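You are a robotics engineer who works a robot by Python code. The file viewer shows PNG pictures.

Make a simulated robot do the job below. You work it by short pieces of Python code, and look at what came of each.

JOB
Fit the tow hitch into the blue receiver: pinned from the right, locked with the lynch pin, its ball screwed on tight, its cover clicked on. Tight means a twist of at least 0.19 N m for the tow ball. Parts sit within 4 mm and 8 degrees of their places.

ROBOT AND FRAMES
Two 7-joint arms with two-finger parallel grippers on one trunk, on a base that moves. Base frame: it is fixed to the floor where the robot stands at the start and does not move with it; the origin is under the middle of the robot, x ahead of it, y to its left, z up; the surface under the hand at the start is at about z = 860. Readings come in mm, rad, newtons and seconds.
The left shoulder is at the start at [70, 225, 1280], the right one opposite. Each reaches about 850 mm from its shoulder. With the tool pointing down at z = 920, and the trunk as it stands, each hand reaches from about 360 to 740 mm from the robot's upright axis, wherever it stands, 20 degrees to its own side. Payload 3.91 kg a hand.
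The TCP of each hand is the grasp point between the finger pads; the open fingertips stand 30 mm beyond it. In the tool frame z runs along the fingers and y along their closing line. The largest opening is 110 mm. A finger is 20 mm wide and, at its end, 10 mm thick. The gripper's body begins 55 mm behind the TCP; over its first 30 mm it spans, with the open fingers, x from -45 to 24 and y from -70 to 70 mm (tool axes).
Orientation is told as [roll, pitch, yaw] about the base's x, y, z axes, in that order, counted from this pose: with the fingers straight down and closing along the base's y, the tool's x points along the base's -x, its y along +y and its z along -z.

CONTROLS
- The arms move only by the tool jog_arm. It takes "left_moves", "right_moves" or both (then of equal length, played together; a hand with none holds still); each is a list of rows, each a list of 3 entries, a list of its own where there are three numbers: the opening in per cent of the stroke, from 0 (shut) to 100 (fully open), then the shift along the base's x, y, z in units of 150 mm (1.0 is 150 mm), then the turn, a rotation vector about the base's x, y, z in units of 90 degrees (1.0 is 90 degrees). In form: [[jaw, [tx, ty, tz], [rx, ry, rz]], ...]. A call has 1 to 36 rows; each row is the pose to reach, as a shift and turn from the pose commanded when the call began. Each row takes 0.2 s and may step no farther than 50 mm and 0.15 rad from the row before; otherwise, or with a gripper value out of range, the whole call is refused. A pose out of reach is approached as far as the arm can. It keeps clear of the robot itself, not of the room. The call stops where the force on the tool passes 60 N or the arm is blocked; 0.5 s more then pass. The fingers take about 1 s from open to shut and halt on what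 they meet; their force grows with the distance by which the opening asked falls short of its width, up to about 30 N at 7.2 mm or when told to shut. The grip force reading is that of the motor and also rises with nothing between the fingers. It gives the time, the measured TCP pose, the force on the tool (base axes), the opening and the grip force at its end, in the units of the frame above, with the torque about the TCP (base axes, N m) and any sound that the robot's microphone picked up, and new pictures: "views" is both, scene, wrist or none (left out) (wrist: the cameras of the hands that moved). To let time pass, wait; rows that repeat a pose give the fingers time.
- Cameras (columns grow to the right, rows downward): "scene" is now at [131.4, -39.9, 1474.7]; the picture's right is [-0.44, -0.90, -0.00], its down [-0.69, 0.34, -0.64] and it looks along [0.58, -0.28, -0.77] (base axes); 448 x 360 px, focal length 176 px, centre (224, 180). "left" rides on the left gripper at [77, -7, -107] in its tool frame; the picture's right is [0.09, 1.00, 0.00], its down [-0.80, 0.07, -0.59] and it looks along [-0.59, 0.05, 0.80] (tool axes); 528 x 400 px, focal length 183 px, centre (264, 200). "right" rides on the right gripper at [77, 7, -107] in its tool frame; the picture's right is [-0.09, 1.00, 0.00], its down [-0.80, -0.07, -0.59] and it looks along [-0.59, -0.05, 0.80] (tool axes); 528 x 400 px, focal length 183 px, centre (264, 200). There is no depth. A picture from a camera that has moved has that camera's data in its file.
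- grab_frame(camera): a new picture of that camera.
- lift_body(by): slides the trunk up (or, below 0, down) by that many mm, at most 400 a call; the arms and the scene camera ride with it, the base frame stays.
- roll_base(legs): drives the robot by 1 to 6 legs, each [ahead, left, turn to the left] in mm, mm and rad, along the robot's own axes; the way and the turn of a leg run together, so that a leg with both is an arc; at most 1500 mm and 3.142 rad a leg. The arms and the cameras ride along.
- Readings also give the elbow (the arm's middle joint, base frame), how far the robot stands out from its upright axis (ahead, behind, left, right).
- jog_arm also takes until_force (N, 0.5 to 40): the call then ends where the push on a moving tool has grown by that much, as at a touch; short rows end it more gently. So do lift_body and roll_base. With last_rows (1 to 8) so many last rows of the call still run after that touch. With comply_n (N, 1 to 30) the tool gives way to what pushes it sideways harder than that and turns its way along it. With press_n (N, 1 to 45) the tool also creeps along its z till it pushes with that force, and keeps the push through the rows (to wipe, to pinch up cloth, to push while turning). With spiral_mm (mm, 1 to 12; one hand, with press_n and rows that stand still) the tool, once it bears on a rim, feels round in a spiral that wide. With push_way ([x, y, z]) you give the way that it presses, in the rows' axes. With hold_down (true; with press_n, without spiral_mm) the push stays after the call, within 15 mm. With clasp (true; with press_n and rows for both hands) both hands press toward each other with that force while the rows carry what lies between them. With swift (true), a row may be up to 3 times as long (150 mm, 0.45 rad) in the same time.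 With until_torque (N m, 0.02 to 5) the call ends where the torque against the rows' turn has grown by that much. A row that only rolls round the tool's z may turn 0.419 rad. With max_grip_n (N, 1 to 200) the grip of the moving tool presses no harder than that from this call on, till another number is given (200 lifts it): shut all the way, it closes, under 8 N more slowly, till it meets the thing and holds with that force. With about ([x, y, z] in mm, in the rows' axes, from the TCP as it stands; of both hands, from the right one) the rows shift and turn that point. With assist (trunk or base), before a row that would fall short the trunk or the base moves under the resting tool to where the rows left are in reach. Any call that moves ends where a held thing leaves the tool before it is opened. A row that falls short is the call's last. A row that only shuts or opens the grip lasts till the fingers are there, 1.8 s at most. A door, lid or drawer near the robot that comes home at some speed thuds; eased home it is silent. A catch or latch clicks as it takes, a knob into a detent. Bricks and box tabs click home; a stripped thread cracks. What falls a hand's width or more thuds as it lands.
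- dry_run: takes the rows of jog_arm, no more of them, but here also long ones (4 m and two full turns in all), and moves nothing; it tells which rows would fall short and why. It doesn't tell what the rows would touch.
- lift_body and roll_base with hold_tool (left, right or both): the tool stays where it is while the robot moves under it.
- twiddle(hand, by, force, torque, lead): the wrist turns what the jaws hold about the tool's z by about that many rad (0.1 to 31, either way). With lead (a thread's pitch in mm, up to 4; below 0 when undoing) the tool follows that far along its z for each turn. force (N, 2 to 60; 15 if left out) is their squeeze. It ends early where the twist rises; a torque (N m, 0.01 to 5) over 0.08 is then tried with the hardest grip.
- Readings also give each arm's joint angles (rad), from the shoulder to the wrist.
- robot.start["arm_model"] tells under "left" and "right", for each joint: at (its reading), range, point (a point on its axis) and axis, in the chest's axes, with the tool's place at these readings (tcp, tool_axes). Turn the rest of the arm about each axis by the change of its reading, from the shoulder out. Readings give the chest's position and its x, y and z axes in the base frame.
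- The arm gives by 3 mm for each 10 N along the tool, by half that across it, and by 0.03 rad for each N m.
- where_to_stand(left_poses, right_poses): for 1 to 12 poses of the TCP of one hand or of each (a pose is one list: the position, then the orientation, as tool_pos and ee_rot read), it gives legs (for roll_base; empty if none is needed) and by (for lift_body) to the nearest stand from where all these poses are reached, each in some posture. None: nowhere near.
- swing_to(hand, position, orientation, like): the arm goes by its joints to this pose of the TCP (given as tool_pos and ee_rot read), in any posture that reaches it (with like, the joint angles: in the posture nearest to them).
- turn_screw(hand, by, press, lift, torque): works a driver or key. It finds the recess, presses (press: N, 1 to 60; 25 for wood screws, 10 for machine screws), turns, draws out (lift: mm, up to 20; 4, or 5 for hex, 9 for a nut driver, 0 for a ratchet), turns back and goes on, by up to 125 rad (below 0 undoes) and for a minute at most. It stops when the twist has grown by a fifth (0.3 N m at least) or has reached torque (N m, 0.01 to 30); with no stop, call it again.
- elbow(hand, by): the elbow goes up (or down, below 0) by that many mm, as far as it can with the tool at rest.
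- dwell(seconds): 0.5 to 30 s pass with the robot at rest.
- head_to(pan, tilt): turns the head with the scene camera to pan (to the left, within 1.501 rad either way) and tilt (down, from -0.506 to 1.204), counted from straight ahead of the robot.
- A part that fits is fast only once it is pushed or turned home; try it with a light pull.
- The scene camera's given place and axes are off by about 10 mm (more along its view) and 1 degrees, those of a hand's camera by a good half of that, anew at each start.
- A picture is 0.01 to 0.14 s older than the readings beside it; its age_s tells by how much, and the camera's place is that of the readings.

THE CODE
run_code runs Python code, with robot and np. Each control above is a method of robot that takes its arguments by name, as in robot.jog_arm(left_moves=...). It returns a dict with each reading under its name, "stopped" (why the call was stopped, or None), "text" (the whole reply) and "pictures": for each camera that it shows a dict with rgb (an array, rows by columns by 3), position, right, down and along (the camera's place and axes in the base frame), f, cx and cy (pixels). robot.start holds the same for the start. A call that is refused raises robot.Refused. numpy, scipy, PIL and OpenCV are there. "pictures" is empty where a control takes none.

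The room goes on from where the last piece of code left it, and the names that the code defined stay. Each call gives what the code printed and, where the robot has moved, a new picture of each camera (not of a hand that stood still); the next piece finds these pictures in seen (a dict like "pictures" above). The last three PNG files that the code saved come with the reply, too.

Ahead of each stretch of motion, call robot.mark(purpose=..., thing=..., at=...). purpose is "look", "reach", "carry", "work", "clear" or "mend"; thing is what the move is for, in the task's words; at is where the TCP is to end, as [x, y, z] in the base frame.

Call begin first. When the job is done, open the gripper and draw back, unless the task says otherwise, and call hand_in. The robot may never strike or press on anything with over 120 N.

Request:
begin()

```text
The code runs in /workdir/runs/start0.
time: 0.0
left_tool_pos: [307.2, 22.2, 1203.5]
left_ee_rot: [0.002, 0.001, -0.001]
left_contact_force: [-0.4, -0.2, 0.1]
left_wrist_torque: [-0.01, -0.02, 0.02]
left_finger_gap: 110.1
left_grasp_force: 0.0
left_joint angles: [2.871, 0.286, -2.1, 2.217, -0.66, 0.925, -2.672]
left_elbow: [160.7, 292.0, 1557.0]
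right_tool_pos: [354.6, -369.8, 1241.8]
right_ee_rot: [0.002, 0.0, -0.001]
right_contact_force: [0.3, 0.3, 0.5]
right_wrist_torque: [0.0, 0.0, 0.03]
right_finger_gap: 109.9
right_grasp_force: 0.2
right_joint angles: [0.164, 2.447, 0.103, 2.066, -1.312, 0.885, 2.161]
right_elbow: [50.9, -417.2, 1512.6]
trunk travel left (down, up): [-775.0, 165.0]
robot x, y, heading: [1.9, 0.5, 0.001]
stands out: [406.0, 265.0, 366.0, 495.0]
chest position: [2.7, -1.3, 1279.8]
chest axes: [[1.0, 0.0, -0.0024], [0.0, 1.0, 0.0013], [0.0024, -0.0013, 1.0]]
head pan, tilt: [-0.454, 0.874]
at 0 s; pictures: scene, right, left
```

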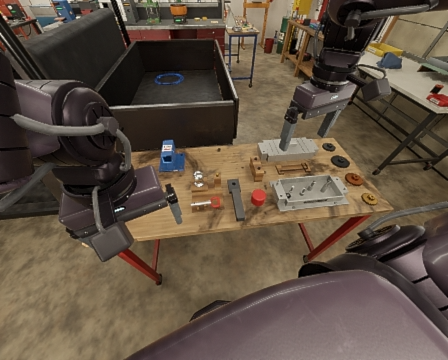

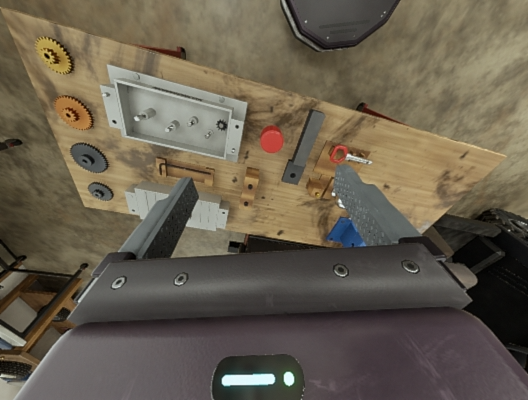

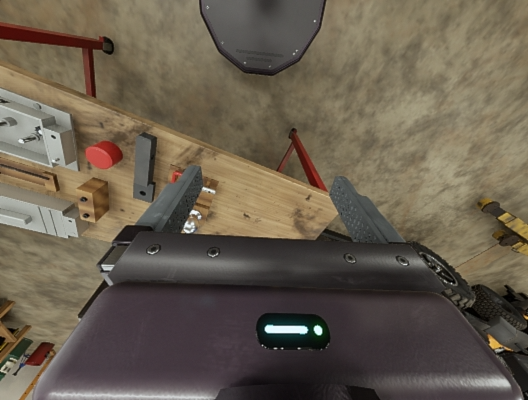

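```python
from PIL import Image
import cv2, os
print(robot.start.keys())
P=robot.start['pictures']
for k,p in P.items():
    print(k,{a:(b if a!='rgb' else b.shape) for a,b in p.items()})
def crop(p,box,s,name,grid=None):
    im=Image.fromarray(p['rgb'] if isinstance(p,dict) else p).crop(box)
    im=im.resize((int(im.width*s),int(im.height*s)),Image.BICUBIC)
    im.save(name)
crop(P['scene'],(140,120,300,240),7,'a.png')
crop(P['right'],(220,90,400,260),6,'b.png')
crop(P['left'],(60,110,240,260),6,'c.png')
print(robot.start['arm_model'])
print(robot.start['text'])
```

```text
dict_keys(['stopped', 'text', 'time', 'left_tool_pos', 'left_ee_rot', 'left_contact_force', 'left_wrist_torque', 'left_finger_gap', 'left_grasp_force', 'left_joint angles', 'left_elbow', 'right_tool_pos', 'right_ee_rot', 'right_contact_force', 'right_wrist_torque', 'right_finger_gap', 'right_grasp_force', 'right_joint angles', 'right_elbow', 'trunk travel left (down, up)', 'robot x, y, heading', 'stands out', 'chest position', 'chest axes', 'head pan, tilt', 'pictures', 'arm_model'])
scene {'position': array([ 131.4,  -39.9, 1474.7]), 'right': array([-4.378e-01, -8.991e-01, -1.000e-04]), 'down': array([-0.691 ,  0.3366, -0.6397]), 'along': array([ 0.5752, -0.28  , -0.7686]), 'f': 176.0, 'cx': 224.0, 'cy': 180.0, 'age_s': 0.024, 'rgb': (360, 448, 3)}
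right {'position': array([ 276.2, -363. , 1349.6]), 'right': array([0.0883, 0.9961, 0.0017]), 'down': array([ 0.8015, -0.072 ,  0.5937]), 'along': array([ 0.5914, -0.0511, -0.8047]), 'f': 183.3, 'cx': 264.0, 'cy': 200.0, 'age_s': 0.045, 'rgb': (400, 528, 3)}
left {'position': array([ 229.4,   16.2, 1311.7]), 'right': array([-0.0884,  0.9961,  0.0033]), 'down': array([0.8011, 0.0691, 0.5945]), 'along': array([ 0.592 ,  0.0552, -0.8041]), 'f': 183.3, 'cx': 264.0, 'cy': 200.0, 'age_s': 0.018, 'rgb': (400, 528, 3)}
{'left': {'at': [2.87142, 0.28623, -2.09963, 2.21587, -0.65886, 0.92415, -2.67158], 'range': [[-1.15192, 2.96706], [-0.40143, 2.56563], [-2.56563, 2.56563], [0.03491, 2.51327], [-1.46608, 1.46608], [-2.00713, 2.00713], [-3.00197, 3.00197]], 'point': [[66.9, 156.6, 0.2], [66.9, 226.6, 0.1], [89.7, 252.2, 83.3], [154.1, 295.1, 279.6], [246.7, 52.5, 160.5], [300.3, 25.4, 115.5], [300.5, 25.3, 60.5]], 'axis': [[0.0, -1.0, 0.0013], [-0.9644, 0.0003, 0.2645], [-0.2538, -0.2835, -0.9248], [0.795, 0.4835, -0.3663], [-0.5341, 0.2715, -0.8007], [0.4524, 0.8918, 0.0006], [-0.004, 0.0014, 1.0]], 'slides': [False, False, False, False, False, False, False], 'tcp': [301.1, 25.1, -74.5], 'tool_axes': [[-1.0, -0.0005, -0.004], [-0.0004, 1.0, -0.0014], [0.004, -0.0014, -1.0]]}, 'right': {'at': [0.16458, 2.44625, 0.10228, 2.06699, -1.31214, 0.88471, 2.16142], 'range': [[-1.15192, 2.96706], [-0.40143, 2.56563], [-2.56563, 2.56563], [0.03491, 2.51327], [-1.46608, 1.46608], [-2.00713, 2.00713], [-3.00197, 3.00197]], 'point': [[66.9, -153.4, 0.5], [66.9, -223.4, 0.6], [55.4, -280.9, 68.9], [48.0, -413.7, 232.6], [315.5, -317.7, 202.9], [348.0, -366.0, 155.6], [348.2, -366.0, 100.6]], 'axis': [[0.0, -1.0, 0.0013], [-0.9861, -0.0002, -0.1662], [-0.1276, -0.6397, 0.758], [-0.2066, 0.7646,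 0.6105], [0.3496, -0.5251, 0.7759], [0.8306, 0.5568, 0.0026], [0.004, -0.0014, -1.0]], 'slides': [False, False, False, False, False, False, False], 'tcp': [348.7, -366.2, -34.4], 'tool_axes': [[-1.0, 0.0, -0.004], [0.0, 1.0, -0.0014], [0.004, -0.0014, -1.0]]}}
time: 0.0
left_tool_pos: [307.2, 22.2, 1203.5]
left_ee_rot: [0.002, 0.001, -0.001]
left_contact_force: [-0.4, -0.2, 0.1]
left_wrist_torque: [-0.01, -0.02, 0.02]
left_finger_gap: 110.1
left_grasp_force: 0.0
left_joint angles: [2.871, 0.286, -2.1, 2.217, -0.66, 0.925, -2.672]
left_elbow: [160.7, 292.0, 1557.0]
right_tool_pos: [354.6, -369.8, 1241.8]
right_ee_rot: [0.002, 0.0, -0.001]
right_contact_force: [0.3, 0.3, 0.5]
right_wrist_torque: [0.0, 0.0, 0.03]
right_finger_gap: 109.9
right_grasp_force: 0.2
right_joint angles: [0.164, 2.447, 0.103, 2.066, -1.312, 0.885, 2.161]
right_elbow: [50.9, -417.2, 1512.6]
trunk travel left (down, up): [-775.0, 165.0]
robot x, y, heading: [1.9, 0.5, 0.001]
stands out: [406.0, 265.0, 366.0, 495.0]
chest position: [2.7, -1.3, 1279.8]
chest axes: [[1.0, 0.0, -0.0024], [0.0, 1.0, 0.0013], [0.0024, -0.0013, 1.0]]
head pan, tilt: [-0.454, 0.874]
at 0 s; pictures: a.png, b.png, c.png
```

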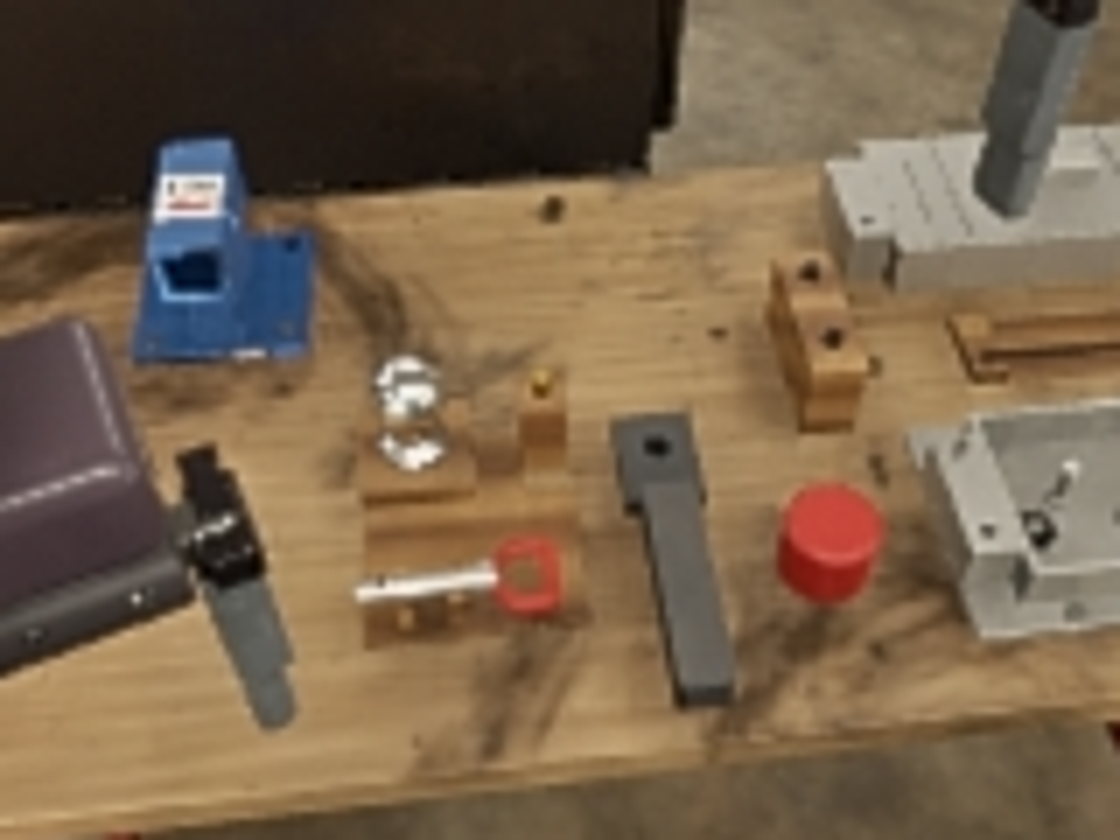

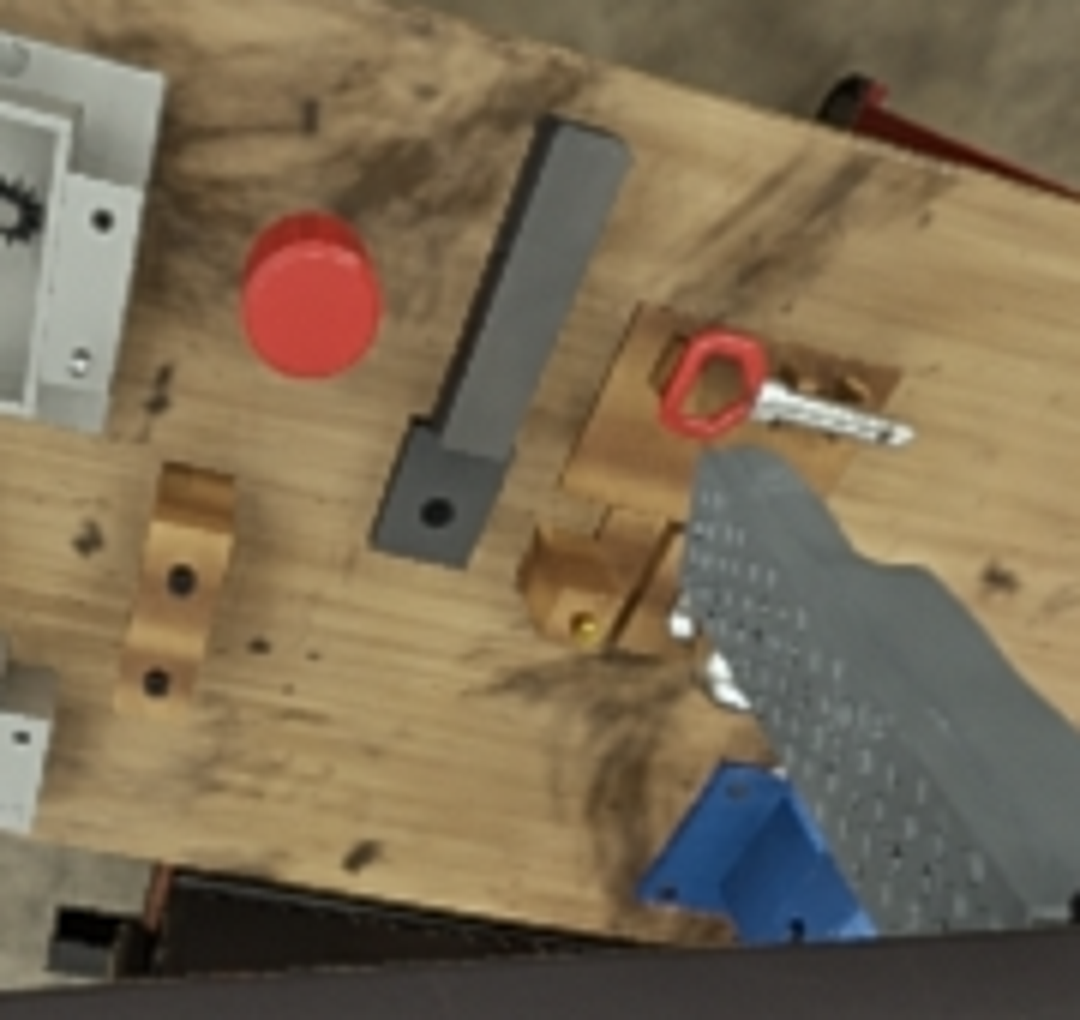

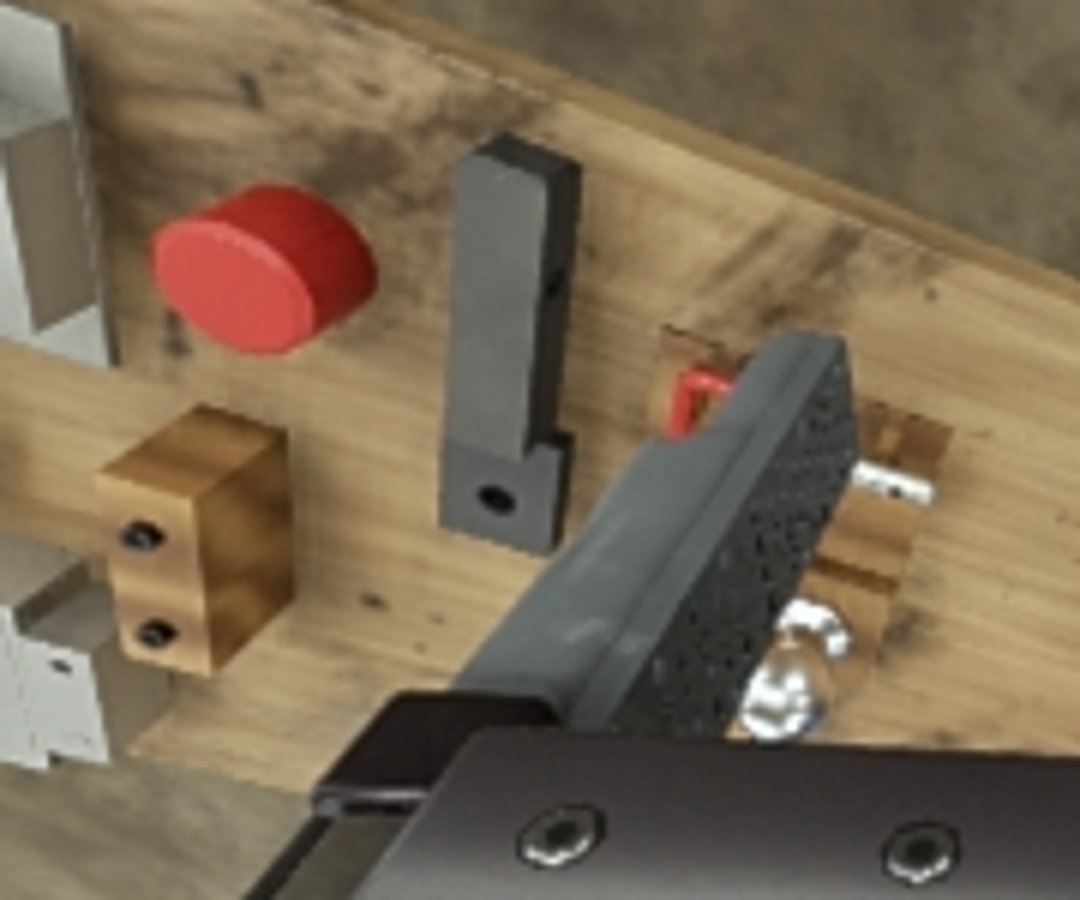

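```python
from scipy.spatial.transform import Rotation as Rot
np.set_printoptions(precision=2,suppress=True,linewidth=160)
def ray(p,u,v):
    d=np.array(p['along'])+np.array(p['right'])*(u-p['cx'])/p['f']+np.array(p['down'])*(v-p['cy'])/p['f']
    return np.array(p['position'],float),d/np.linalg.norm(d)
def onz(p,u,v,z):
    o,d=ray(p,u,v); return o+d*(z-o[2])/d[2]
def proj(p,X):
    r=np.asarray(X,float)-np.array(p['position']); a=r@np.array(p['along'])
    return np.stack([p['cx']+p['f']*(r@np.array(p['right']))/a,p['cy']+p['f']*(r@np.array(p['down']))/a],-1)
def tri(obs):
    A=np.zeros((3,3));b=np.zeros(3)
    for p,u,v in obs:
        o,d=ray(p,u,v);M=np.eye(3)-np.outer(d,d);A+=M;b+=M@o
    X=np.linalg.solve(A,b)
    return X,[proj(p,X)-[u,v] for p,u,v in obs]
def avg(cam,n=6):
    ps=[robot.grab_frame(camera=cam)['pictures'][cam] for i in range(n)]
    p=dict(ps[-1]); p['rgb']=np.mean([q['rgb'] for q in ps],0).round().astype(np.uint8); return p
S0,R0,L0=P['scene'],P['right'],P['left']
s=lambda x,y:(S0,140+x/7,120+y/7)
r=lambda x,y:(R0,220+x/6,90+y/6)
l=lambda x,y:(L0,60+x/6,110+y/6)
pts={'hole':[s(657,446),r(436,513),l(495,498)],
'cover top':[s(832,523),r(312,313),l(232,286)],
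'pin tip':[s(358,595),r(915,435),l(934,494)],
'pin hole':[s(380,582),r(891,437),l(896,491)],
'lynch':[s(543,380),r(586,626)],
'ball':[s(407,388),l(782,702)],
'bolt1':[s(833,336),r(182,580),l(142,536)],
'bolt2':[s(810,270),r(156,682),l(156,633)],
'shank end top':[s(706,686),r(598,140),l(510,167)],
'shank root top':[s(669,483),r(473,455),l(484,447)],
'plate corner':[s(312,232),r(640,895)],
'plate corner2':[s(308,357),r(727,763)],
}
for k,o in pts.items():
    X,e=tri(o); print(k,X,np.array(e).ravel())
    if len(o)==3: print('    wrist only',tri(o[1:])[0])
def ortho(p,z,x0,x1,y0,y1,s=2.5):
    xs=x1-np.arange(int((x1-x0)*s))/s; ys=y1-np.arange(int((y1-y0)*s))/s
    Y,X=np.meshgrid(ys,xs); uv=proj(p,np.stack([X,Y,np.full_like(X,z)],-1)).astype(np.float32)-0.5
    im=cv2.remap(p['rgb'],uv[...,0],uv[...,1],cv2.INTER_CUBIC)
    for x in range(int(np.ceil(x0/50)*50),x1,50):
        cv2.line(im,(0,int((x1-x)*s)),(15,int((x1-x)*s)),(255,255,0),1);cv2.putText(im,str(x),(17,int((x1-x)*s)+4),0,0.45,(255,255,0),1)
    for y in range(int(np.ceil(y0/50)*50),y1,50):
        cv2.line(im,(int((y1-y)*s),0),(int((y1-y)*s),15),(255,255,0),1);cv2.putText(im,str(y),(int((y1-y)*s)-15,28),0,0.45,(255,255,0),1)
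    return im
Image.fromarray(ortho(S0,860,150,800,-700,150,1.4)).save('a.png')
```

```text
hole [ 548.98 -297.68  872.29] [ 1.27 -1.43  1.2   1.02  2.01 -2.39]
    wrist only [ 547.62 -300.78  878.03]
cover top [ 436.47 -352.13  897.01] [ 1.8  -1.36  1.68  1.44  2.71 -2.3 ]
    wrist only [ 435.21 -355.4   902.66]
pin tip [515.81 -87.08 891.75] [ 0.41 -1.43  0.59  0.68  0.97 -2.33]
    wrist only [516.17 -89.45 895.59]
pin hole [ 512.34 -101.33  898.66] [ 0.82 -1.22  0.7   0.7   1.35 -1.87]
    wrist only [ 511.81 -104.34  902.68]
lynch [ 591.77 -233.83  912.61] [0.07 0.13 0.04 0.21]
ball [ 575.65 -142.9   972.74] [-0.89 -0.82 -0.71 -1.63]
bolt1 [ 546.2  -419.64  920.43] [ 1.5  -1.67  1.65  0.95  2.66 -2.76]
    wrist only [ 545.01 -422.43  926.11]
bolt2 [ 603.66 -439.91  920.44] [ 1.53 -1.7   1.65  0.79  2.7  -2.7 ]
    wrist only [ 602.29 -442.93  926.04]
shank end top [ 382.83 -237.74  885.52] [ 1.44 -1.18  1.19  1.82  1.94 -2.5 ]
    wrist only [ 382.33 -241.01  890.23]
shank root top [ 510.31 -283.48  888.  ] [ 1.13 -1.48  1.07  0.78  1.97 -2.27]
    wrist only [ 509.55 -286.35  893.35]
plate corner [ 859.05 -161.17  849.74] [-0.09 -0.28 -0.04 -0.38]
plate corner2 [ 746.67 -119.86  843.09] [-0.32 -0.81 -0.17 -1.15]
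at 0 s; pictures: a.png
```

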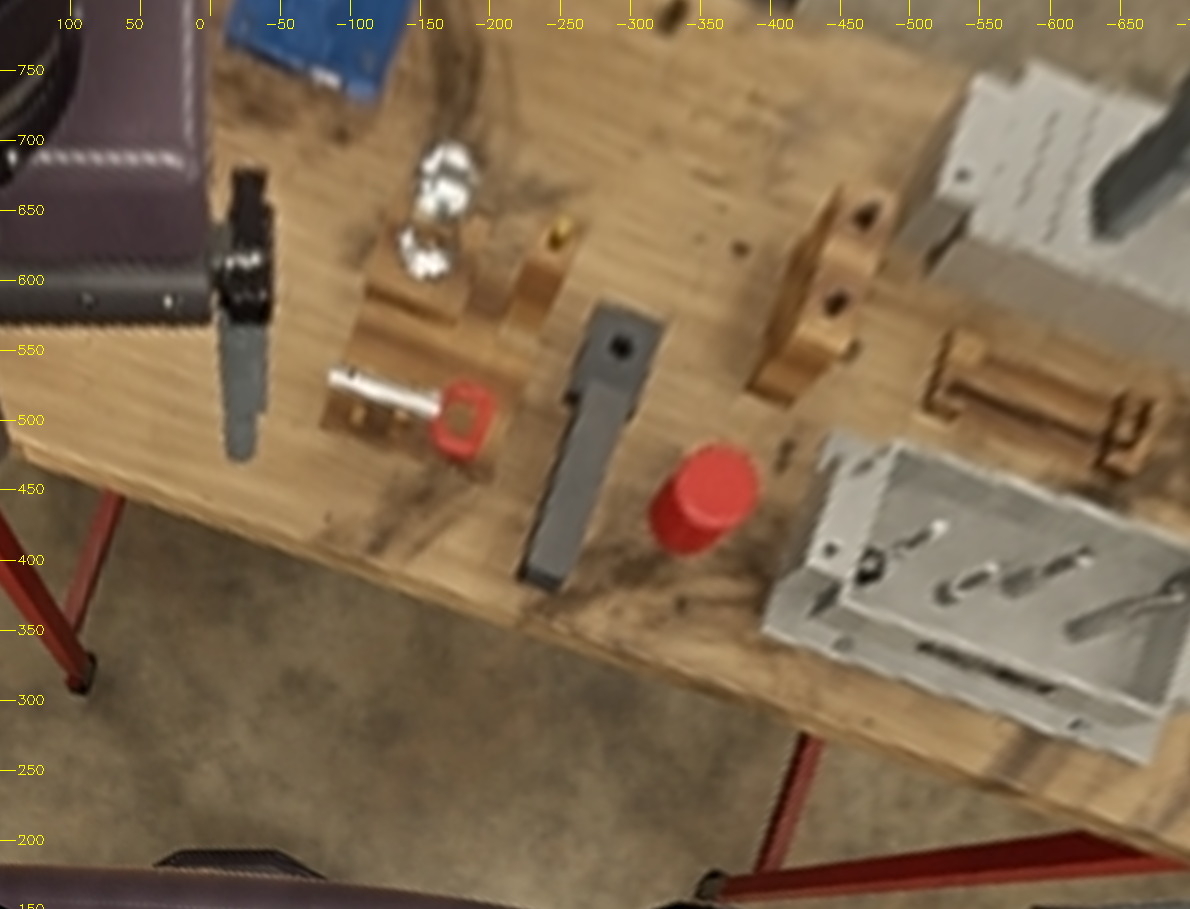

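```python
th=np.radians(-20); U=np.array([np.cos(th),np.sin(th),0]);V=np.array([-np.sin(th),np.cos(th),0]);Z=np.array([0,0,1.])
T=lambda X:np.stack([np.asarray(X)@U,np.asarray(X)@V,np.asarray(X)@Z],-1)
B=lambda u,v,z:u*U+v*V+z*Z
for p,u,v in [(L0,107,45),(L0,293,133),(R0,362,106),(R0,185,55),(S0,158,283),(S0,303,262)]:
    print('foot',T(onz(p,u,v,0)))
for p,u,v in [(L0,262,74),(L0,215,45),(L0,315,35),(R0,335,52)]:
    print('base',onz(p,u,v,200),onz(p,u,v,250))
S1=avg('scene',10);R1=avg('right',10);L1=avg('left',10)
crop(S1,(150,130,230,220),12,'a.png')
crop(R1,(295,135,385,255),9,'b.png')
print(S1['position'],S0['position'],R1['position'],R0['position'])
for k,o in pts.items(): print(k,T(tri(o)[0]))
```

```text
foot [ 494.27 -715.67    0.  ]
foot [471.95 445.44   0.  ]
foot [428.22 441.35   0.  ]
foot [ 456.74 -697.02    0.  ]
foot [431.12 463.42   0.  ]
foot [ 459.91 -650.04    0.  ]
base [268.17  13.3  200.  ] [266.42  13.43 250.  ]
base [ 176.87 -212.92  200.  ] [ 179.24 -202.61  250.  ]
base [101.71 240.6  200.  ] [107.46 230.51 250.  ]
base [256.9  -11.09 200.  ] [257.74 -26.4  250.  ]
[ 131.4  -39.9 1474.7] [ 131.4  -39.9 1474.7] [ 276.2 -363.  1349.6] [ 276.2 -363.  1349.6]
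hole [617.69 -91.97 872.29]
cover top [ 530.59 -181.61  897.01]
pin tip [514.49  94.58 891.75]
pin hole [516.09  80.01 898.66]
lynch [636.05 -17.33 912.61]
ball [589.81  62.6  972.74]
bolt1 [ 656.79 -207.52  920.43]
bolt2 [ 717.71 -206.92  920.44]
shank end top [441.05 -92.46 885.52]
shank root top [576.5  -91.85 888.  ]
plate corner [862.36 142.36 849.74]
plate corner2 [742.64 142.75 843.09]
at 0 s; pictures: a.png, b.png
```

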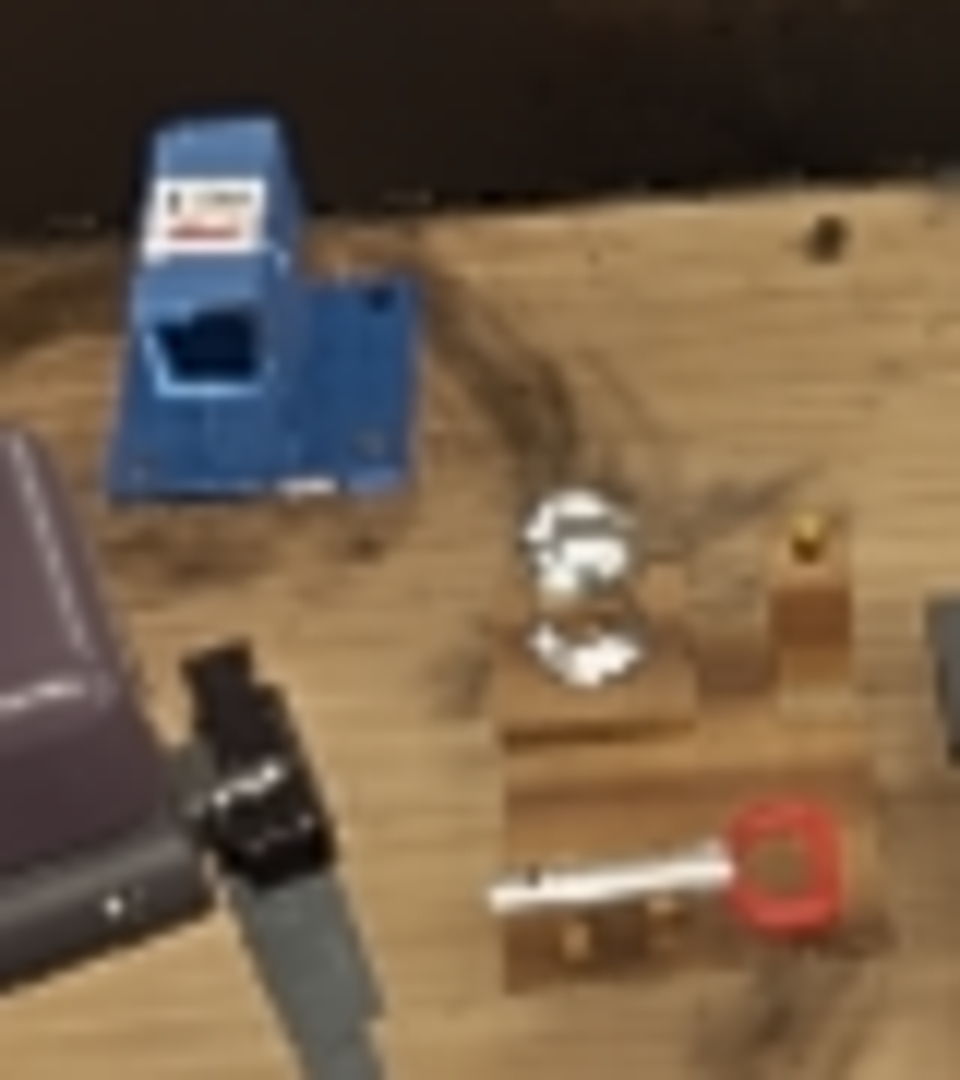

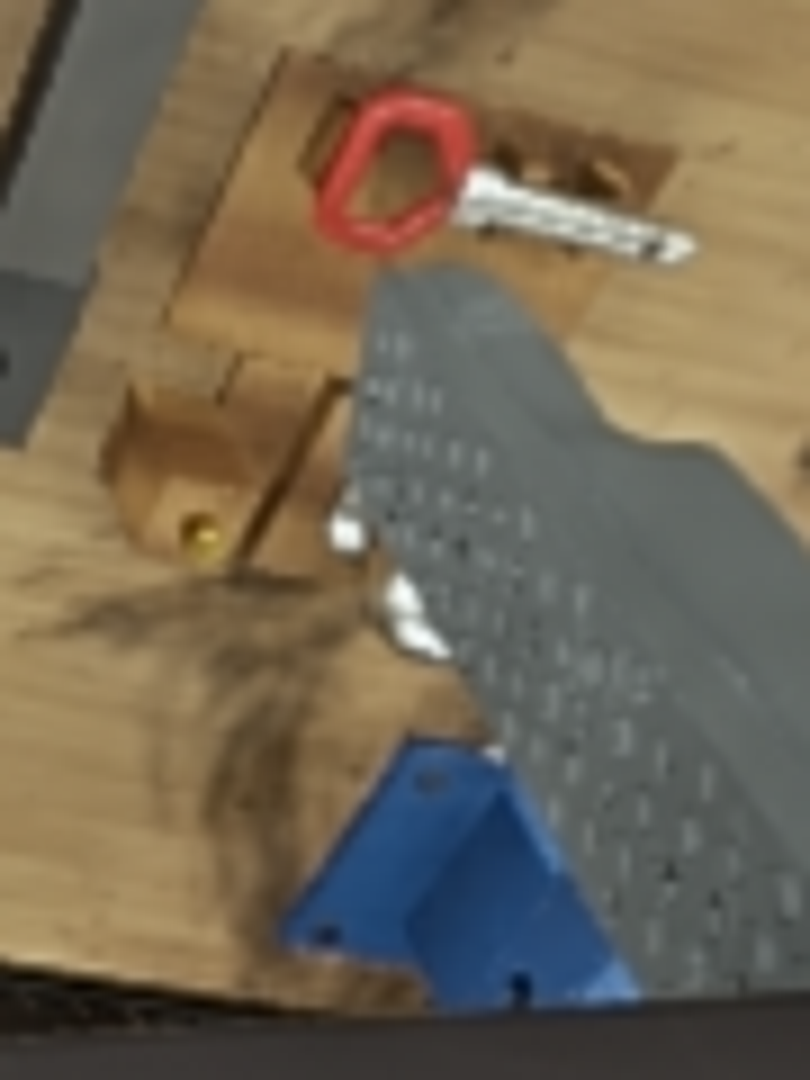

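```python
from scipy.optimize import least_squares
def onplane(p,u,v,n,c):
    o,d=ray(p,u,v); return o+d*(c-o@n)/(d@n)
s2=lambda x,y:(S1,150+x/12,130+y/12)
print('plate',[T(onz(*s2(*q),852)) for q in [(108,500),(412,492),(418,280)]])
for q in [(272,385),(268,285),(275,118)]: print('tube right edge',T(onplane(*s2(*q),V,177)))
print('hole R',T(onplane(R1,295+520/9,135+990/9,V,177)), T(tri([(R1,295+520/9,135+990/9),s2(283,255)])[0]))
print('mouth',[T(onplane(*s2(*q),U,735)) for q in [(128,290),(268,285),(272,395),(155,398)]])
print('shank hole',T(onplane(*l(555,285),V,-77)),'end',T(onplane(*l(582,165),V,-77)),T(onplane(*l(548,180),V,-77)),'root',T(onplane(*l(528,455),V,-77)))
AM=robot.start['arm_model']
def fk(hand,q):
    m=AM[hand];R=np.eye(3);t=np.zeros(3);ps=[]
    for i in range(7):
        p=np.array(m['point'][i]);a=np.array(m['axis'][i]);a=a/np.linalg.norm(a)
        ps.append(R@p+t)
        Ri=Rot.from_rotvec(a*(q[i]-m['at'][i])).as_matrix()
        t=R@(p-Ri@p)+t;R=R@Ri
    return R@np.array(m['tcp'])+t,R@np.array(m['tool_axes']).T,ps
R00=np.diag([-1.,1,-1])
def Rt(yaw,tilt=0): # table frame; tilt>0: fingers lean away from the camera side
    return Rot.from_euler('z',yaw,degrees=True).as_matrix()@Rot.from_euler('y',-tilt,degrees=True).as_matrix()@R00
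RTB=Rot.from_euler('z',th).as_matrix()
def ik(hand,p,R,q0):
    rg=np.array(AM[hand]['range'])
    def f(q):
        a,b,_=fk(hand,q);return np.r_[a-p,200*Rot.from_matrix(b@R.T).as_rotvec(),1.0*(q-q0)]
    s=least_squares(f,np.clip(q0,rg[:,0]+.06,rg[:,1]-.06),bounds=(rg[:,0]+.05,rg[:,1]-.05));return s.x,np.linalg.norm(s.fun[:6])
seq=[('mount',(560,-92,895),180,20),('mid',(600,50,1080),90,20),('ins',(715,200,975),0,20),('pin',(515,0,915),90,20),('pin in',(790,150,980),90,20),('lynch',(636,-17,940),90,0),('lynch in',(790,240,1000),90,0),('ball',(590,62,975),90,0),('ball in',(660,200,1030),0,0),('cover',(530,-182,895),0,0),('cover in',(660,200,1060),0,0)]
for st in [(130,180),(160,200),(190,200)]:
    q=np.array(AM['right']['at']);print(st)
    for n,p,y,t in seq:
        q,e=ik('right',np.array(p)-[st[0],st[1],1280],Rt(y,t),q);print('  ',n,q,round(e,1),fk('right',q)[2][3]+[st[0],st[1],1280])
```

```text
plate [array([736.68, 258.09, 852.  ]), array([728.44, 137.5 , 852.  ]), array([855.84, 139.88, 852.  ])]
tube right edge [722.61 177.   921.42]
tube right edge [756.7  177.   940.53]
tube right edge [835.85 177.   957.38]
hole R [786.2  177.   935.27] [783.84 175.52 934.57]
mouth [array([735.  , 220.31, 961.42]), array([735.  , 171.06, 959.24]), array([735.  , 181.74, 904.51]), array([735.  , 224.93, 907.35])]
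shank hole [494.84 -77.   882.31] end [444.69 -77.   870.19] [440.94 -77.   898.47] root [580.62 -77.   890.21]
(130, 180)
   mount [ 0.06  0.07  0.05  1.76  0.12 -1.96  2.95] 52.5 [235.99 -66.5  983.39]
   mid [ 0.16 -0.35  0.05  2.04  1.42 -1.82  2.95] 173.3 [ 262.01   58.62 1005.38]
   ins [ 1.82 -0.35  2.52  1.48  1.28 -0.41  2.95] 213.0 [ 477.74   48.8  1335.52]
   pin [ 1.94 -0.35  2.52  1.96  1.15  0.01  1.69] 26.2 [ 469.37   48.85 1368.  ]
   pin in [ 1.54 -0.19  2.52  0.26  1.27  0.55  2.94] 5.6 [ 492.97    2.81 1256.16]
   lynch [ 1.93 -0.35  2.52  1.46  0.97  0.44  2.11] 42.0 [ 469.7    48.84 1366.99]
   lynch in [ 1.5  -0.35  2.52  0.08  1.09  0.87  2.95] 45.1 [ 480.69   48.68 1243.53]
   ball [ 1.93 -0.35  2.52  1.34  1.27  0.55  2.35] 97.2 [ 470.25   48.84 1365.22]
   ball in [ 2.03 -0.35  2.52  1.72  1.4  -0.12  2.95] 235.0 [ 460.29   48.88 1392.41]
   cover [ 2.   -0.08  2.52  1.92  0.64  0.12  2.95] 18.7 [ 476.    -32.51 1391.84]
   cover in [ 2.11 -0.35  2.52  1.77  1.42 -0.08  2.95] 237.9 [ 450.43   48.9  1413.24]
(160, 200)
   mount [-0.04  0.06  0.13  1.87  0.05 -1.96  2.95] 52.9 [234.42 -44.66 980.79]
   mid [ 0.01 -0.35  0.03  2.21  1.42 -1.8   2.95] 173.5 [251.5   78.87 998.94]
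   ins [ 1.86 -0.35  2.52  1.61  1.31 -0.4   2.95] 200.2 [ 505.2    68.82 1347.22]
   pin [ 1.96 -0.35  2.52  2.09  1.12 -0.03  1.59] 15.8 [ 497.1    68.85 1374.78]
   pin in [ 1.75 -0.34  2.52  0.78  1.2   0.42  2.68] 0.0 [ 511.7    65.76 1317.09]
   lynch [ 1.99 -0.35  2.52  1.63  0.94  0.36  1.97] 41.8 [ 494.59   68.86 1381.7 ]
   lynch in [ 1.54 -0.35  2.52  0.19  1.19  0.84  2.95] 40.1 [ 512.16   68.7  1257.42]
   ball [ 2.04 -0.35  2.52  1.67  1.19  0.4   2.04] 98.4 [ 489.12   68.88 1395.11]
   ball in [ 2.08 -0.35  2.52  1.86  1.4  -0.08  2.95] 219.8 [ 483.73   68.9  1406.74]
   cover [ 2.01 -0.05  2.52  1.98  0.59  0.11  2.95] 1.8 [ 505.32  -19.29 1393.98]
   cover in [ 2.17 -0.35  2.52  1.9   1.41 -0.03  2.95] 222.3 [ 471.75   68.92 1428.63]
(190, 200)
   mount [-0.15  0.04  0.15  1.98  0.04 -1.96  2.95] 52.5 [232.05 -40.06 981.43]
   mid [-0.13 -0.35 -0.02  2.35  1.42 -1.8   2.95] 173.5 [240.45  79.77 998.68]
   ins [ 1.87 -0.35  2.52  1.69  1.35 -0.39  2.95] 199.1 [ 534.29   68.82 1350.88]
   pin [ 1.96 -0.35  2.52  2.18  1.12 -0.07  1.5 ] 16.4 [ 527.21   68.85 1374.47]
   pin in [ 1.77 -0.35  2.52  0.85  1.25  0.41  2.66] 15.4 [ 539.9    68.79 1323.08]
   lynch [ 2.02 -0.35  2.52  1.76  0.95  0.3   1.88] 49.4 [ 521.22   68.87 1390.2 ]
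   lynch in [ 1.56 -0.35  2.52  0.22  1.27  0.81  2.95] 52.3 [ 542.39   68.71 1260.55]
   ball [ 2.09 -0.35  2.52  1.88  1.17  0.3   1.86] 105.4 [ 512.05   68.9  1410.09]
   ball in [ 2.11 -0.35  2.52  1.96  1.42 -0.06  2.95] 216.5 [ 510.16   68.91 1413.76]
   cover [ 1.95 -0.13  2.44  2.05  0.69  0.02  2.95] 0.0 [ 539.9     1.41 1379.03]
   cover in [ 2.21 -0.35  2.52  2.01  1.42 -0.01  2.95] 218.7 [ 496.02   68.94 1437.71]
at 0 s; pictures: none, as the robot has not moved
```

```python
def ik(hand,p,R,q0):
    rg=np.array(AM[hand]['range']);mid=rg.mean(1);hw=(rg[:,1]-rg[:,0])/2
    def f(q):
        a,b,_=fk(hand,q);return np.r_[a-p,200*Rot.from_matrix(b@R.T).as_rotvec(),2.0*(q-q0),1.0*((q-mid)/hw)**4]
    s=least_squares(f,np.clip(q0,rg[:,0]+.06,rg[:,1]-.06),bounds=(rg[:,0]+.05,rg[:,1]-.05),max_nfev=25);return s.x,np.linalg.norm(s.fun[:6])
seq=[('mount',(560,-92,890),180,20),('mid',(600,50,1080),90,20),('ins',(715,200,950),0,20),('pin',(515,0,915),90,20),('pin in',(785,150,950),90,20),('lynch',(636,-17,940),90,0),('lynch in',(785,240,975),90,0),('ball',(590,62,975),90,0),('ball in',(660,200,1000),45,0),('cover',(530,-182,895),45,0),('cover in',(660,200,1020),45,0)]
for st in [(140,200),(170,200)]:
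    q=np.array(AM['right']['at']);print(st)
    cur=np.r_[349+st[0],-366+st[1],1245,0,0]
    for n,p,y,t in seq:
        g=np.r_[p,y,t];em=0
        for a in np.linspace(0,1,7)[1:]:
            c=cur+(g-cur)*a
            q,e=ik('right',c[:3]-[st[0],st[1],1280],Rt(c[3],c[4]),q);em=max(e,em)
        cur=g
        print('  ',n,q,round(e,1),round(em,1),fk('right',q)[2][3]+[st[0],st[1],1280])
def rpy(Rb): return Rot.from_matrix(Rb@R00.T).as_euler('xyz')
print(robot.where_to_stand(right_poses=[list(map(float,np.r_[B(*p),rpy(RTB@Rt(y,t))])) for n,p,y,t in seq])['text'])
```

```text
(140, 200)
   mount [-1.1   2.52  0.38  1.74 -0.76  0.49 -0.6 ] 26.1 26.1 [ 435.86 -192.96 1376.65]
   mid [-0.89  2.34  0.85  1.95 -0.88  0.51  1.18] 0.0 10.8 [ 385.14 -229.04 1408.43]
   ins [-1.1   2.52  0.8   1.95 -0.51 -0.12  2.75] 135.5 135.5 [ 437.37 -187.35 1382.59]
   pin [-0.99  2.34  0.33  2.11 -0.4   0.17  1.07] 0.0 97.3 [ 395.45 -233.93 1383.2 ]
   pin in [-1.1   2.52  0.7   1.69 -0.33  0.31  1.23] 132.3 132.3 [ 437.21 -188.61 1380.9 ]
   lynch [-1.1   2.52  0.65  1.78 -0.82  0.24  1.08] 18.7 109.5 [ 437.09 -189.24 1380.16]
   lynch in [-1.1   2.52  0.88  1.8  -0.54  0.16  1.23] 196.9 196.9 [ 437.39 -186.51 1383.9 ]
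   ball [-1.1   2.52  0.86  1.97 -0.95  0.18  1.27] 24.7 165.1 [ 437.4  -186.76 1383.48]
   ball in [-1.1   2.52  0.97  1.94 -0.75  0.18  2.12] 115.1 115.1 [ 437.31 -185.64 1385.43]
   cover [-0.93  2.14  0.25  1.9  -0.76  0.09  1.49] 0.0 76.9 [ 350.81 -273.91 1363.85]
   cover in [-1.1   2.52  1.02  1.93 -0.81  0.2   2.12] 109.7 109.7 [ 437.22 -185.18 1386.34]
(170, 200)
   mount [-1.1   2.52  0.37  1.8  -0.76  0.47 -0.58] 14.6 14.6 [ 465.77 -193.18 1376.49]
   mid [-0.83  2.28  0.82  2.07 -0.87  0.48  1.23] 0.0 0.0 [ 398.64 -240.78 1410.92]
   ins [-1.1   2.52  0.81  2.   -0.53 -0.15  2.79] 125.5 125.5 [ 467.38 -187.26 1382.72]
   pin [-0.95  2.29  0.29  2.2  -0.41  0.1   1.05] 0.0 88.0 [ 411.95 -245.84 1381.95]
   pin in [-1.1   2.52  0.7   1.73 -0.35  0.3   1.24] 115.8 115.8 [ 467.22 -188.58 1380.94]
   lynch [-1.1   2.52  0.65  1.84 -0.85  0.21  1.12] 6.8 93.6 [ 467.1  -189.16 1380.25]
   lynch in [-1.1   2.52  0.89  1.84 -0.56  0.15  1.26] 183.3 183.3 [ 467.39 -186.41 1384.06]
   ball [-1.1   2.52  0.87  2.04 -0.98  0.15  1.33] 16.5 152.3 [ 467.39 -186.64 1383.69]
   ball in [-1.1   2.52  0.98  1.99 -0.78  0.17  2.16] 105.6 105.6 [ 467.29 -185.5  1385.71]
   cover [-0.84  2.06  0.17  1.99 -0.78  0.03  1.47] 0.0 67.5 [ 356.4  -287.22 1361.3 ]
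   cover in [-1.1   2.52  1.04  1.98 -0.84  0.19  2.17] 100.3 100.3 [ 467.17 -185.03 1386.67]
legs: [[225.0, 75.0, 0.0]]
by: 0.0
at 0 s; pictures: scene
```

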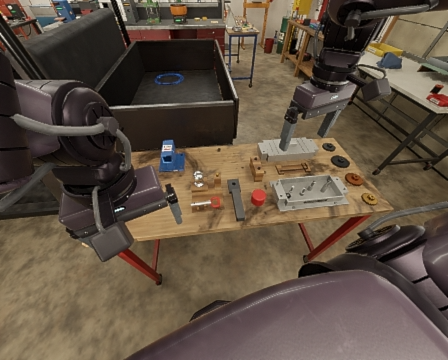

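```python
for st in [(150,200),(170,170),(170,200)]:
    q=np.array([2.0,0.8,2.0,1.6,0.,0.6,-0.6]);print(st)
    cur=np.r_[560,-92,1020,180,20]
    for i in range(10): q,e=ik('right',cur[:3]-[st[0],st[1],1280],Rt(cur[3],cur[4]),q)
    print(q,e)
    for n,p,y,t in seq:
        g=np.r_[p,y,t];em=0
        for a in np.linspace(0,1,7)[1:]:
            c=cur+(g-cur)*a
            q,e=ik('right',c[:3]-[st[0],st[1],1280],Rt(c[3],c[4]),q);em=max(e,em)
        cur=g
        print('  ',n,q,round(e,1),round(em,1),fk('right',q)[2][3]+[st[0],st[1],1280])
```

```text
(150, 200)
[ 2.23 -0.35  2.52  1.83  0.87  0.77  0.26] 0.01197150908046613
   mount [ 1.86 -0.31  2.51  1.65  0.82  0.55  0.31] 0.0 0.0 [ 498.5    57.41 1348.15]
   mid [ 2.33 -0.35  2.52  1.83  1.33  0.42  2.03] 37.3 37.3 [ 434.93   68.97 1465.85]
   ins [ 1.79 -0.35  2.52  1.53  1.26 -0.43  2.95] 199.0 199.0 [ 499.08   68.79 1328.21]
   pin [ 1.96 -0.35  2.52  2.05  1.11 -0.01  1.62] 15.3 150.6 [ 487.2    68.85 1374.51]
   pin in [ 1.66 -0.3   2.52  0.67  1.16  0.43  2.69] 0.0 32.7 [ 507.08   54.68 1290.03]
   lynch [ 1.98 -0.35  2.52  1.59  0.94  0.38  1.99] 38.9 38.9 [ 485.65   68.86 1378.85]
   lynch in [ 1.48 -0.35  2.52  0.14  1.12  0.87  2.95] 32.1 54.8 [ 500.2    68.68 1239.94]
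   ball [ 2.02 -0.35  2.52  1.6   1.19  0.43  2.1 ] 95.4 95.4 [ 481.29   68.87 1390.02]
   ball in [ 1.86 -0.35  2.52  1.15  1.36  0.34  2.95] 153.4 153.4 [ 494.95   68.82 1348.23]
   cover [ 1.9  -0.18  2.39  1.93  0.76  0.07  2.29] 0.0 120.7 [ 502.86   16.87 1364.24]
   cover in [ 1.91 -0.35  2.52  1.18  1.39  0.35  2.95] 155.7 155.7 [ 491.22   68.84 1362.03]
(170, 170)
[ 2.23 -0.35  2.52  1.86  0.96  0.76  0.31] 19.581843921026724
   mount [ 1.86 -0.35  2.52  1.69  0.88  0.52  0.35] 13.0 19.3 [ 515.22   38.82 1347.13]
   mid [ 2.32 -0.35  2.52  1.87  1.4   0.4   2.03] 60.2 60.2 [ 457.03   38.97 1463.36]
   ins [ 1.75 -0.35  2.52  1.51  1.33 -0.45  2.95] 215.0 215.0 [ 520.85   38.78 1316.17]
   pin [ 1.93 -0.35  2.52  2.1   1.19 -0.06  1.56] 35.2 169.7 [ 509.9    38.84 1366.34]
   pin in [ 1.65 -0.35  2.52  0.67  1.19  0.43  2.75] 9.1 54.8 [ 522.96   38.74 1289.01]
   lynch [ 1.96 -0.35  2.52  1.6   1.02  0.37  2.02] 60.3 60.3 [ 506.81   38.86 1375.61]
   lynch in [ 1.45 -0.35  2.52  0.08  1.15  0.84  2.95] 50.5 72.1 [ 518.48   38.67 1229.33]
   ball [ 1.99 -0.35  2.52  1.59  1.27  0.43  2.14] 117.5 117.5 [ 504.32   38.86 1382.41]
   ball in [ 1.82 -0.35  2.52  1.12  1.42  0.29  2.95] 176.0 176.0 [ 517.4    38.81 1337.25]
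   cover [ 1.94 -0.25  2.45  2.04  0.73  0.01  2.3 ] 0.0 143.8 [ 516.41    9.62 1371.68]
   cover in [ 1.87 -0.35  2.52  1.14  1.42  0.31  2.95] 178.8 178.8 [ 514.47   38.82 1350.16]
(170, 200)
[ 2.25 -0.35  2.52  1.91  0.85  0.75  0.21] 3.8890482430220388
   mount [ 1.88 -0.34  2.52  1.73  0.8   0.51  0.27] 0.0 3.5 [ 515.36   64.34 1352.38]
   mid [ 2.37 -0.35  2.52  1.93  1.32  0.42  1.96] 41.4 41.4 [ 448.11   68.98 1473.58]
   ins [ 1.8  -0.35  2.52  1.59  1.3  -0.43  2.95] 198.0 198.0 [ 518.83   68.8  1329.69]
   pin [ 1.96 -0.35  2.52  2.12  1.12 -0.04  1.56] 16.2 152.0 [ 507.07   68.85 1374.88]
   pin in [ 1.71 -0.35  2.52  0.81  1.16  0.39  2.63] 5.0 39.5 [ 522.03   68.76 1305.1 ]
   lynch [ 2.   -0.35  2.52  1.68  0.94  0.34  1.94] 44.5 44.5 [ 503.49   68.87 1384.55]
   lynch in [ 1.49 -0.35  2.52  0.16  1.17  0.86  2.95] 38.5 64.9 [ 520.35   68.68 1241.  ]
   ball [ 2.06 -0.35  2.52  1.74  1.18  0.37  1.98] 101.1 104.5 [ 496.84   68.89 1400.2 ]
   ball in [ 1.87 -0.35  2.52  1.2   1.39  0.33  2.95] 158.9 158.9 [ 514.28   68.82 1350.92]
   cover [ 1.91 -0.17  2.39  1.99  0.75  0.04  2.24] 0.0 126.6 [ 522.28   15.28 1366.95]
   cover in [ 1.92 -0.35  2.52  1.24  1.42  0.34  2.95] 161.0 161.0 [ 510.3    68.84 1365.08]
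at 0 s; pictures: none, as the robot has not moved
```

```python
for st in [(150,200),(170,170),(170,200)]:
    q=np.array([2.0,0.8,-2.0,1.6,0.,0.6,-0.6]);print(st)
    cur=np.r_[560,-92,1020,180,20]
    for i in range(10): q,e=ik('right',cur[:3]-[st[0],st[1],1280],Rt(cur[3],cur[4]),q)
    print(q,e)
    for n,p,y,t in seq:
        g=np.r_[p,y,t];em=0
        for a in np.linspace(0,1,7)[1:]:
            c=cur+(g-cur)*a
            q,e=ik('right',c[:3]-[st[0],st[1],1280],Rt(c[3],c[4]),q);em=max(e,em)
        cur=g
        print('  ',n,q,round(e,1),round(em,1),fk('right',q)[2][3]+[st[0],st[1],1280])
```

```text
(150, 200)
[ 2.15  0.76 -2.43  1.76 -1.32  0.59 -0.78] 0.005510669916845964
   mount [ 1.74  0.74 -2.32  1.58 -1.19  0.37 -0.8 ] 0.0 0.0 [ 446.88 -215.37 1305.96]
   mid [ 1.94  0.93 -1.87  1.95 -1.18  0.38  1.09] 0.0 0.0 [ 400.62 -252.12 1346.35]
   ins [ 1.54  0.17 -1.8   1.34 -1.2  -0.29  2.72] 0.0 0.0 [ 515.58  -55.49 1268.45]
   pin [ 1.55  1.19 -1.98  2.1  -0.93  0.01  0.84] 0.0 0.0 [ 345.79 -294.84 1270.58]
   pin in [ 1.57  0.13 -1.99  0.76 -1.02  0.56  0.78] 0.0 0.0 [ 516.59  -45.69 1272.07]
   lynch [ 1.74  0.72 -2.07  1.68 -1.18  0.09  0.94] 0.0 0.0 [ 451.72 -208.56 1311.6 ]
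   lynch in [ 1.68 -0.35 -2.52  0.54 -0.94  0.85  1.16] 13.1 13.1 [ 494.68   90.73 1294.85]
   ball [ 1.94  0.55 -2.18  1.9  -1.09  0.17  1.29] 0.0 0.0 [ 467.67 -165.64 1365.84]
   ball in [ 1.84  0.09 -2.03  1.37 -1.2   0.35  2.07] 0.0 0.0 [ 508.88  -32.16 1351.71]
   cover [ 1.77  1.32 -2.23  1.88 -1.11 -0.09  1.32] 0.0 0.0 [ 308.53 -309.67 1287.05]
   cover in [ 1.86  0.1  -1.98  1.37 -1.25  0.35  2.05] 0.0 0.0 [ 507.2   -35.74 1357.79]
(170, 170)
[ 2.15  0.76 -2.39  1.87 -1.29  0.57 -0.65] 0.004553168239135159
   mount [ 1.74  0.73 -2.3   1.69 -1.17  0.33 -0.69] 0.0 0.0 [ 468.47 -243.36 1306.67]
   mid [ 1.93  0.89 -1.83  2.03 -1.15  0.35  1.21] 0.0 0.0 [ 429.13 -274.83 1346.95]
   ins [ 1.55  0.1  -1.8   1.34 -1.22 -0.3   2.81] 0.0 0.0 [ 537.15  -63.51 1268.97]
   pin [ 1.55  1.14 -2.    2.17 -0.9  -0.06  0.94] 0.0 0.0 [ 378.64 -318.3  1269.4 ]
   pin in [ 1.57  0.15 -1.93  0.88 -1.01  0.47  0.86] 0.0 0.0 [ 536.3   -79.69 1273.13]
   lynch [ 1.73  0.69 -2.05  1.76 -1.18  0.06  1.05] 0.0 0.0 [ 478.   -230.25 1311.91]
   lynch in [ 1.75 -0.35 -2.51  0.7  -0.83  0.82  1.33] 15.7 15.7 [ 512.79   60.88 1315.44]
   ball [ 1.96  0.47 -2.19  1.95 -1.05  0.18  1.42] 0.0 0.0 [ 495.72 -173.43 1375.43]
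   ball in [ 1.85  0.02 -2.02  1.39 -1.18  0.35  2.16] 0.0 0.0 [ 528.15  -42.79 1354.39]
   cover [ 1.77  1.31 -2.24  2.   -1.11 -0.14  1.42] 0.0 0.0 [ 328.74 -339.6  1287.16]
   cover in [ 1.86  0.04 -1.97  1.39 -1.24  0.36  2.14] 0.0 0.0 [ 526.83  -46.82 1359.85]
(170, 200)
[ 2.17  0.81 -2.43  1.85 -1.33  0.55 -0.75] 0.00537845345273379
   mount [ 1.75  0.8  -2.31  1.67 -1.19  0.33 -0.77] 0.0 0.0 [ 456.26 -227.39 1306.23]
   mid [ 1.95  0.97 -1.87  2.03 -1.18  0.37  1.13] 0.0 0.0 [ 410.24 -260.46 1344.96]
   ins [ 1.55  0.19 -1.81  1.43 -1.21 -0.31  2.79] 0.0 0.0 [ 534.89  -62.19 1271.48]
   pin [ 1.54  1.23 -1.99  2.16 -0.93 -0.02  0.85] 0.0 0.0 [ 352.71 -300.63 1269.6 ]
   pin in [ 1.57  0.23 -1.92  0.93 -1.03  0.46  0.82] 0.0 0.0 [ 533.34  -72.97 1273.42]
   lynch [ 1.74  0.77 -2.05  1.76 -1.19  0.05  0.97] 0.0 0.0 [ 462.99 -219.46 1309.45]
   lynch in [ 1.71 -0.35 -2.52  0.62 -0.95  0.85  1.2 ] 3.7 3.7 [ 513.98   90.74 1304.85]
   ball [ 1.96  0.57 -2.19  1.98 -1.08  0.15  1.34] 0.0 0.0 [ 483.28 -171.   1369.46]
   ball in [ 1.85  0.12 -2.02  1.47 -1.19  0.32  2.13] 0.0 0.0 [ 527.36  -41.   1356.14]
   cover [ 1.77  1.38 -2.23  1.95 -1.13 -0.13  1.31] 0.0 0.0 [ 309.59 -315.12 1283.26]
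   cover in [ 1.86  0.13 -1.96  1.47 -1.25  0.33  2.12] 0.0 0.0 [ 525.89  -45.42 1360.5 ]
at 0 s; pictures: none, as the robot has not moved
```

```python
robot.mark(purpose="reach",thing="tow hitch",at=[float(x) for x in B(170+353,200-370,1242)])
dxy=B(170,200,0)[:2]-[1.9,0.5]; a=-th/2
leg=np.array([[np.cos(a),-np.sin(a)],[np.sin(a),np.cos(a)]])@dxy/0.995
o=robot.roll_base(legs=[[float(leg[0]),float(leg[1]),float(th)]]);print(o['text'])
S2=avg('scene',6);R2=avg('right',6);L2=avg('left',6)
crop(S2,(90,120,310,270),5,'a.png')
crop(R2,(200,0,460,260),4,'b.png')
crop(L2,(80,60,320,260),5,'c.png')
```

```text
time: 2.5
left_tool_pos: [524.7, 42.6, 1204.8]
left_ee_rot: [0.001, 0.001, -0.357]
left_contact_force: [0.6, 0.8, 1.2]
left_wrist_torque: [-0.01, 0.0, -0.01]
left_finger_gap: 110.1
left_grasp_force: 0.0
left_joint angles: [2.871, 0.286, -2.1, 2.215, -0.66, 0.927, -2.672]
left_elbow: [478.4, 346.1, 1560.1]
right_tool_pos: [429.0, -340.2, 1243.2]
right_ee_rot: [0.002, 0.003, -0.359]
right_contact_force: [0.4, 0.1, 0.6]
right_wrist_torque: [0.0, -0.01, -0.01]
right_finger_gap: 109.9
right_grasp_force: 0.1
right_joint angles: [0.166, 2.447, 0.101, 2.066, -1.312, 0.887, 2.159]
right_elbow: [132.0, -276.9, 1510.9]
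trunk travel left (down, up): [-775.0, 165.0]
robot x, y, heading: [229.1, 129.2, -0.359]
stands out: [407.0, 265.0, 366.0, 494.0]
chest position: [230.4, 126.4, 1280.6]
chest axes: [[0.9361, -0.3517, -0.0031], [0.3517, 0.9361, 0.0008], [0.0026, -0.0018, 1.0]]
head pan, tilt: [-0.454, 0.874]
at 2 s; pictures: scene, right, left, a.png, b.png, c.png
```

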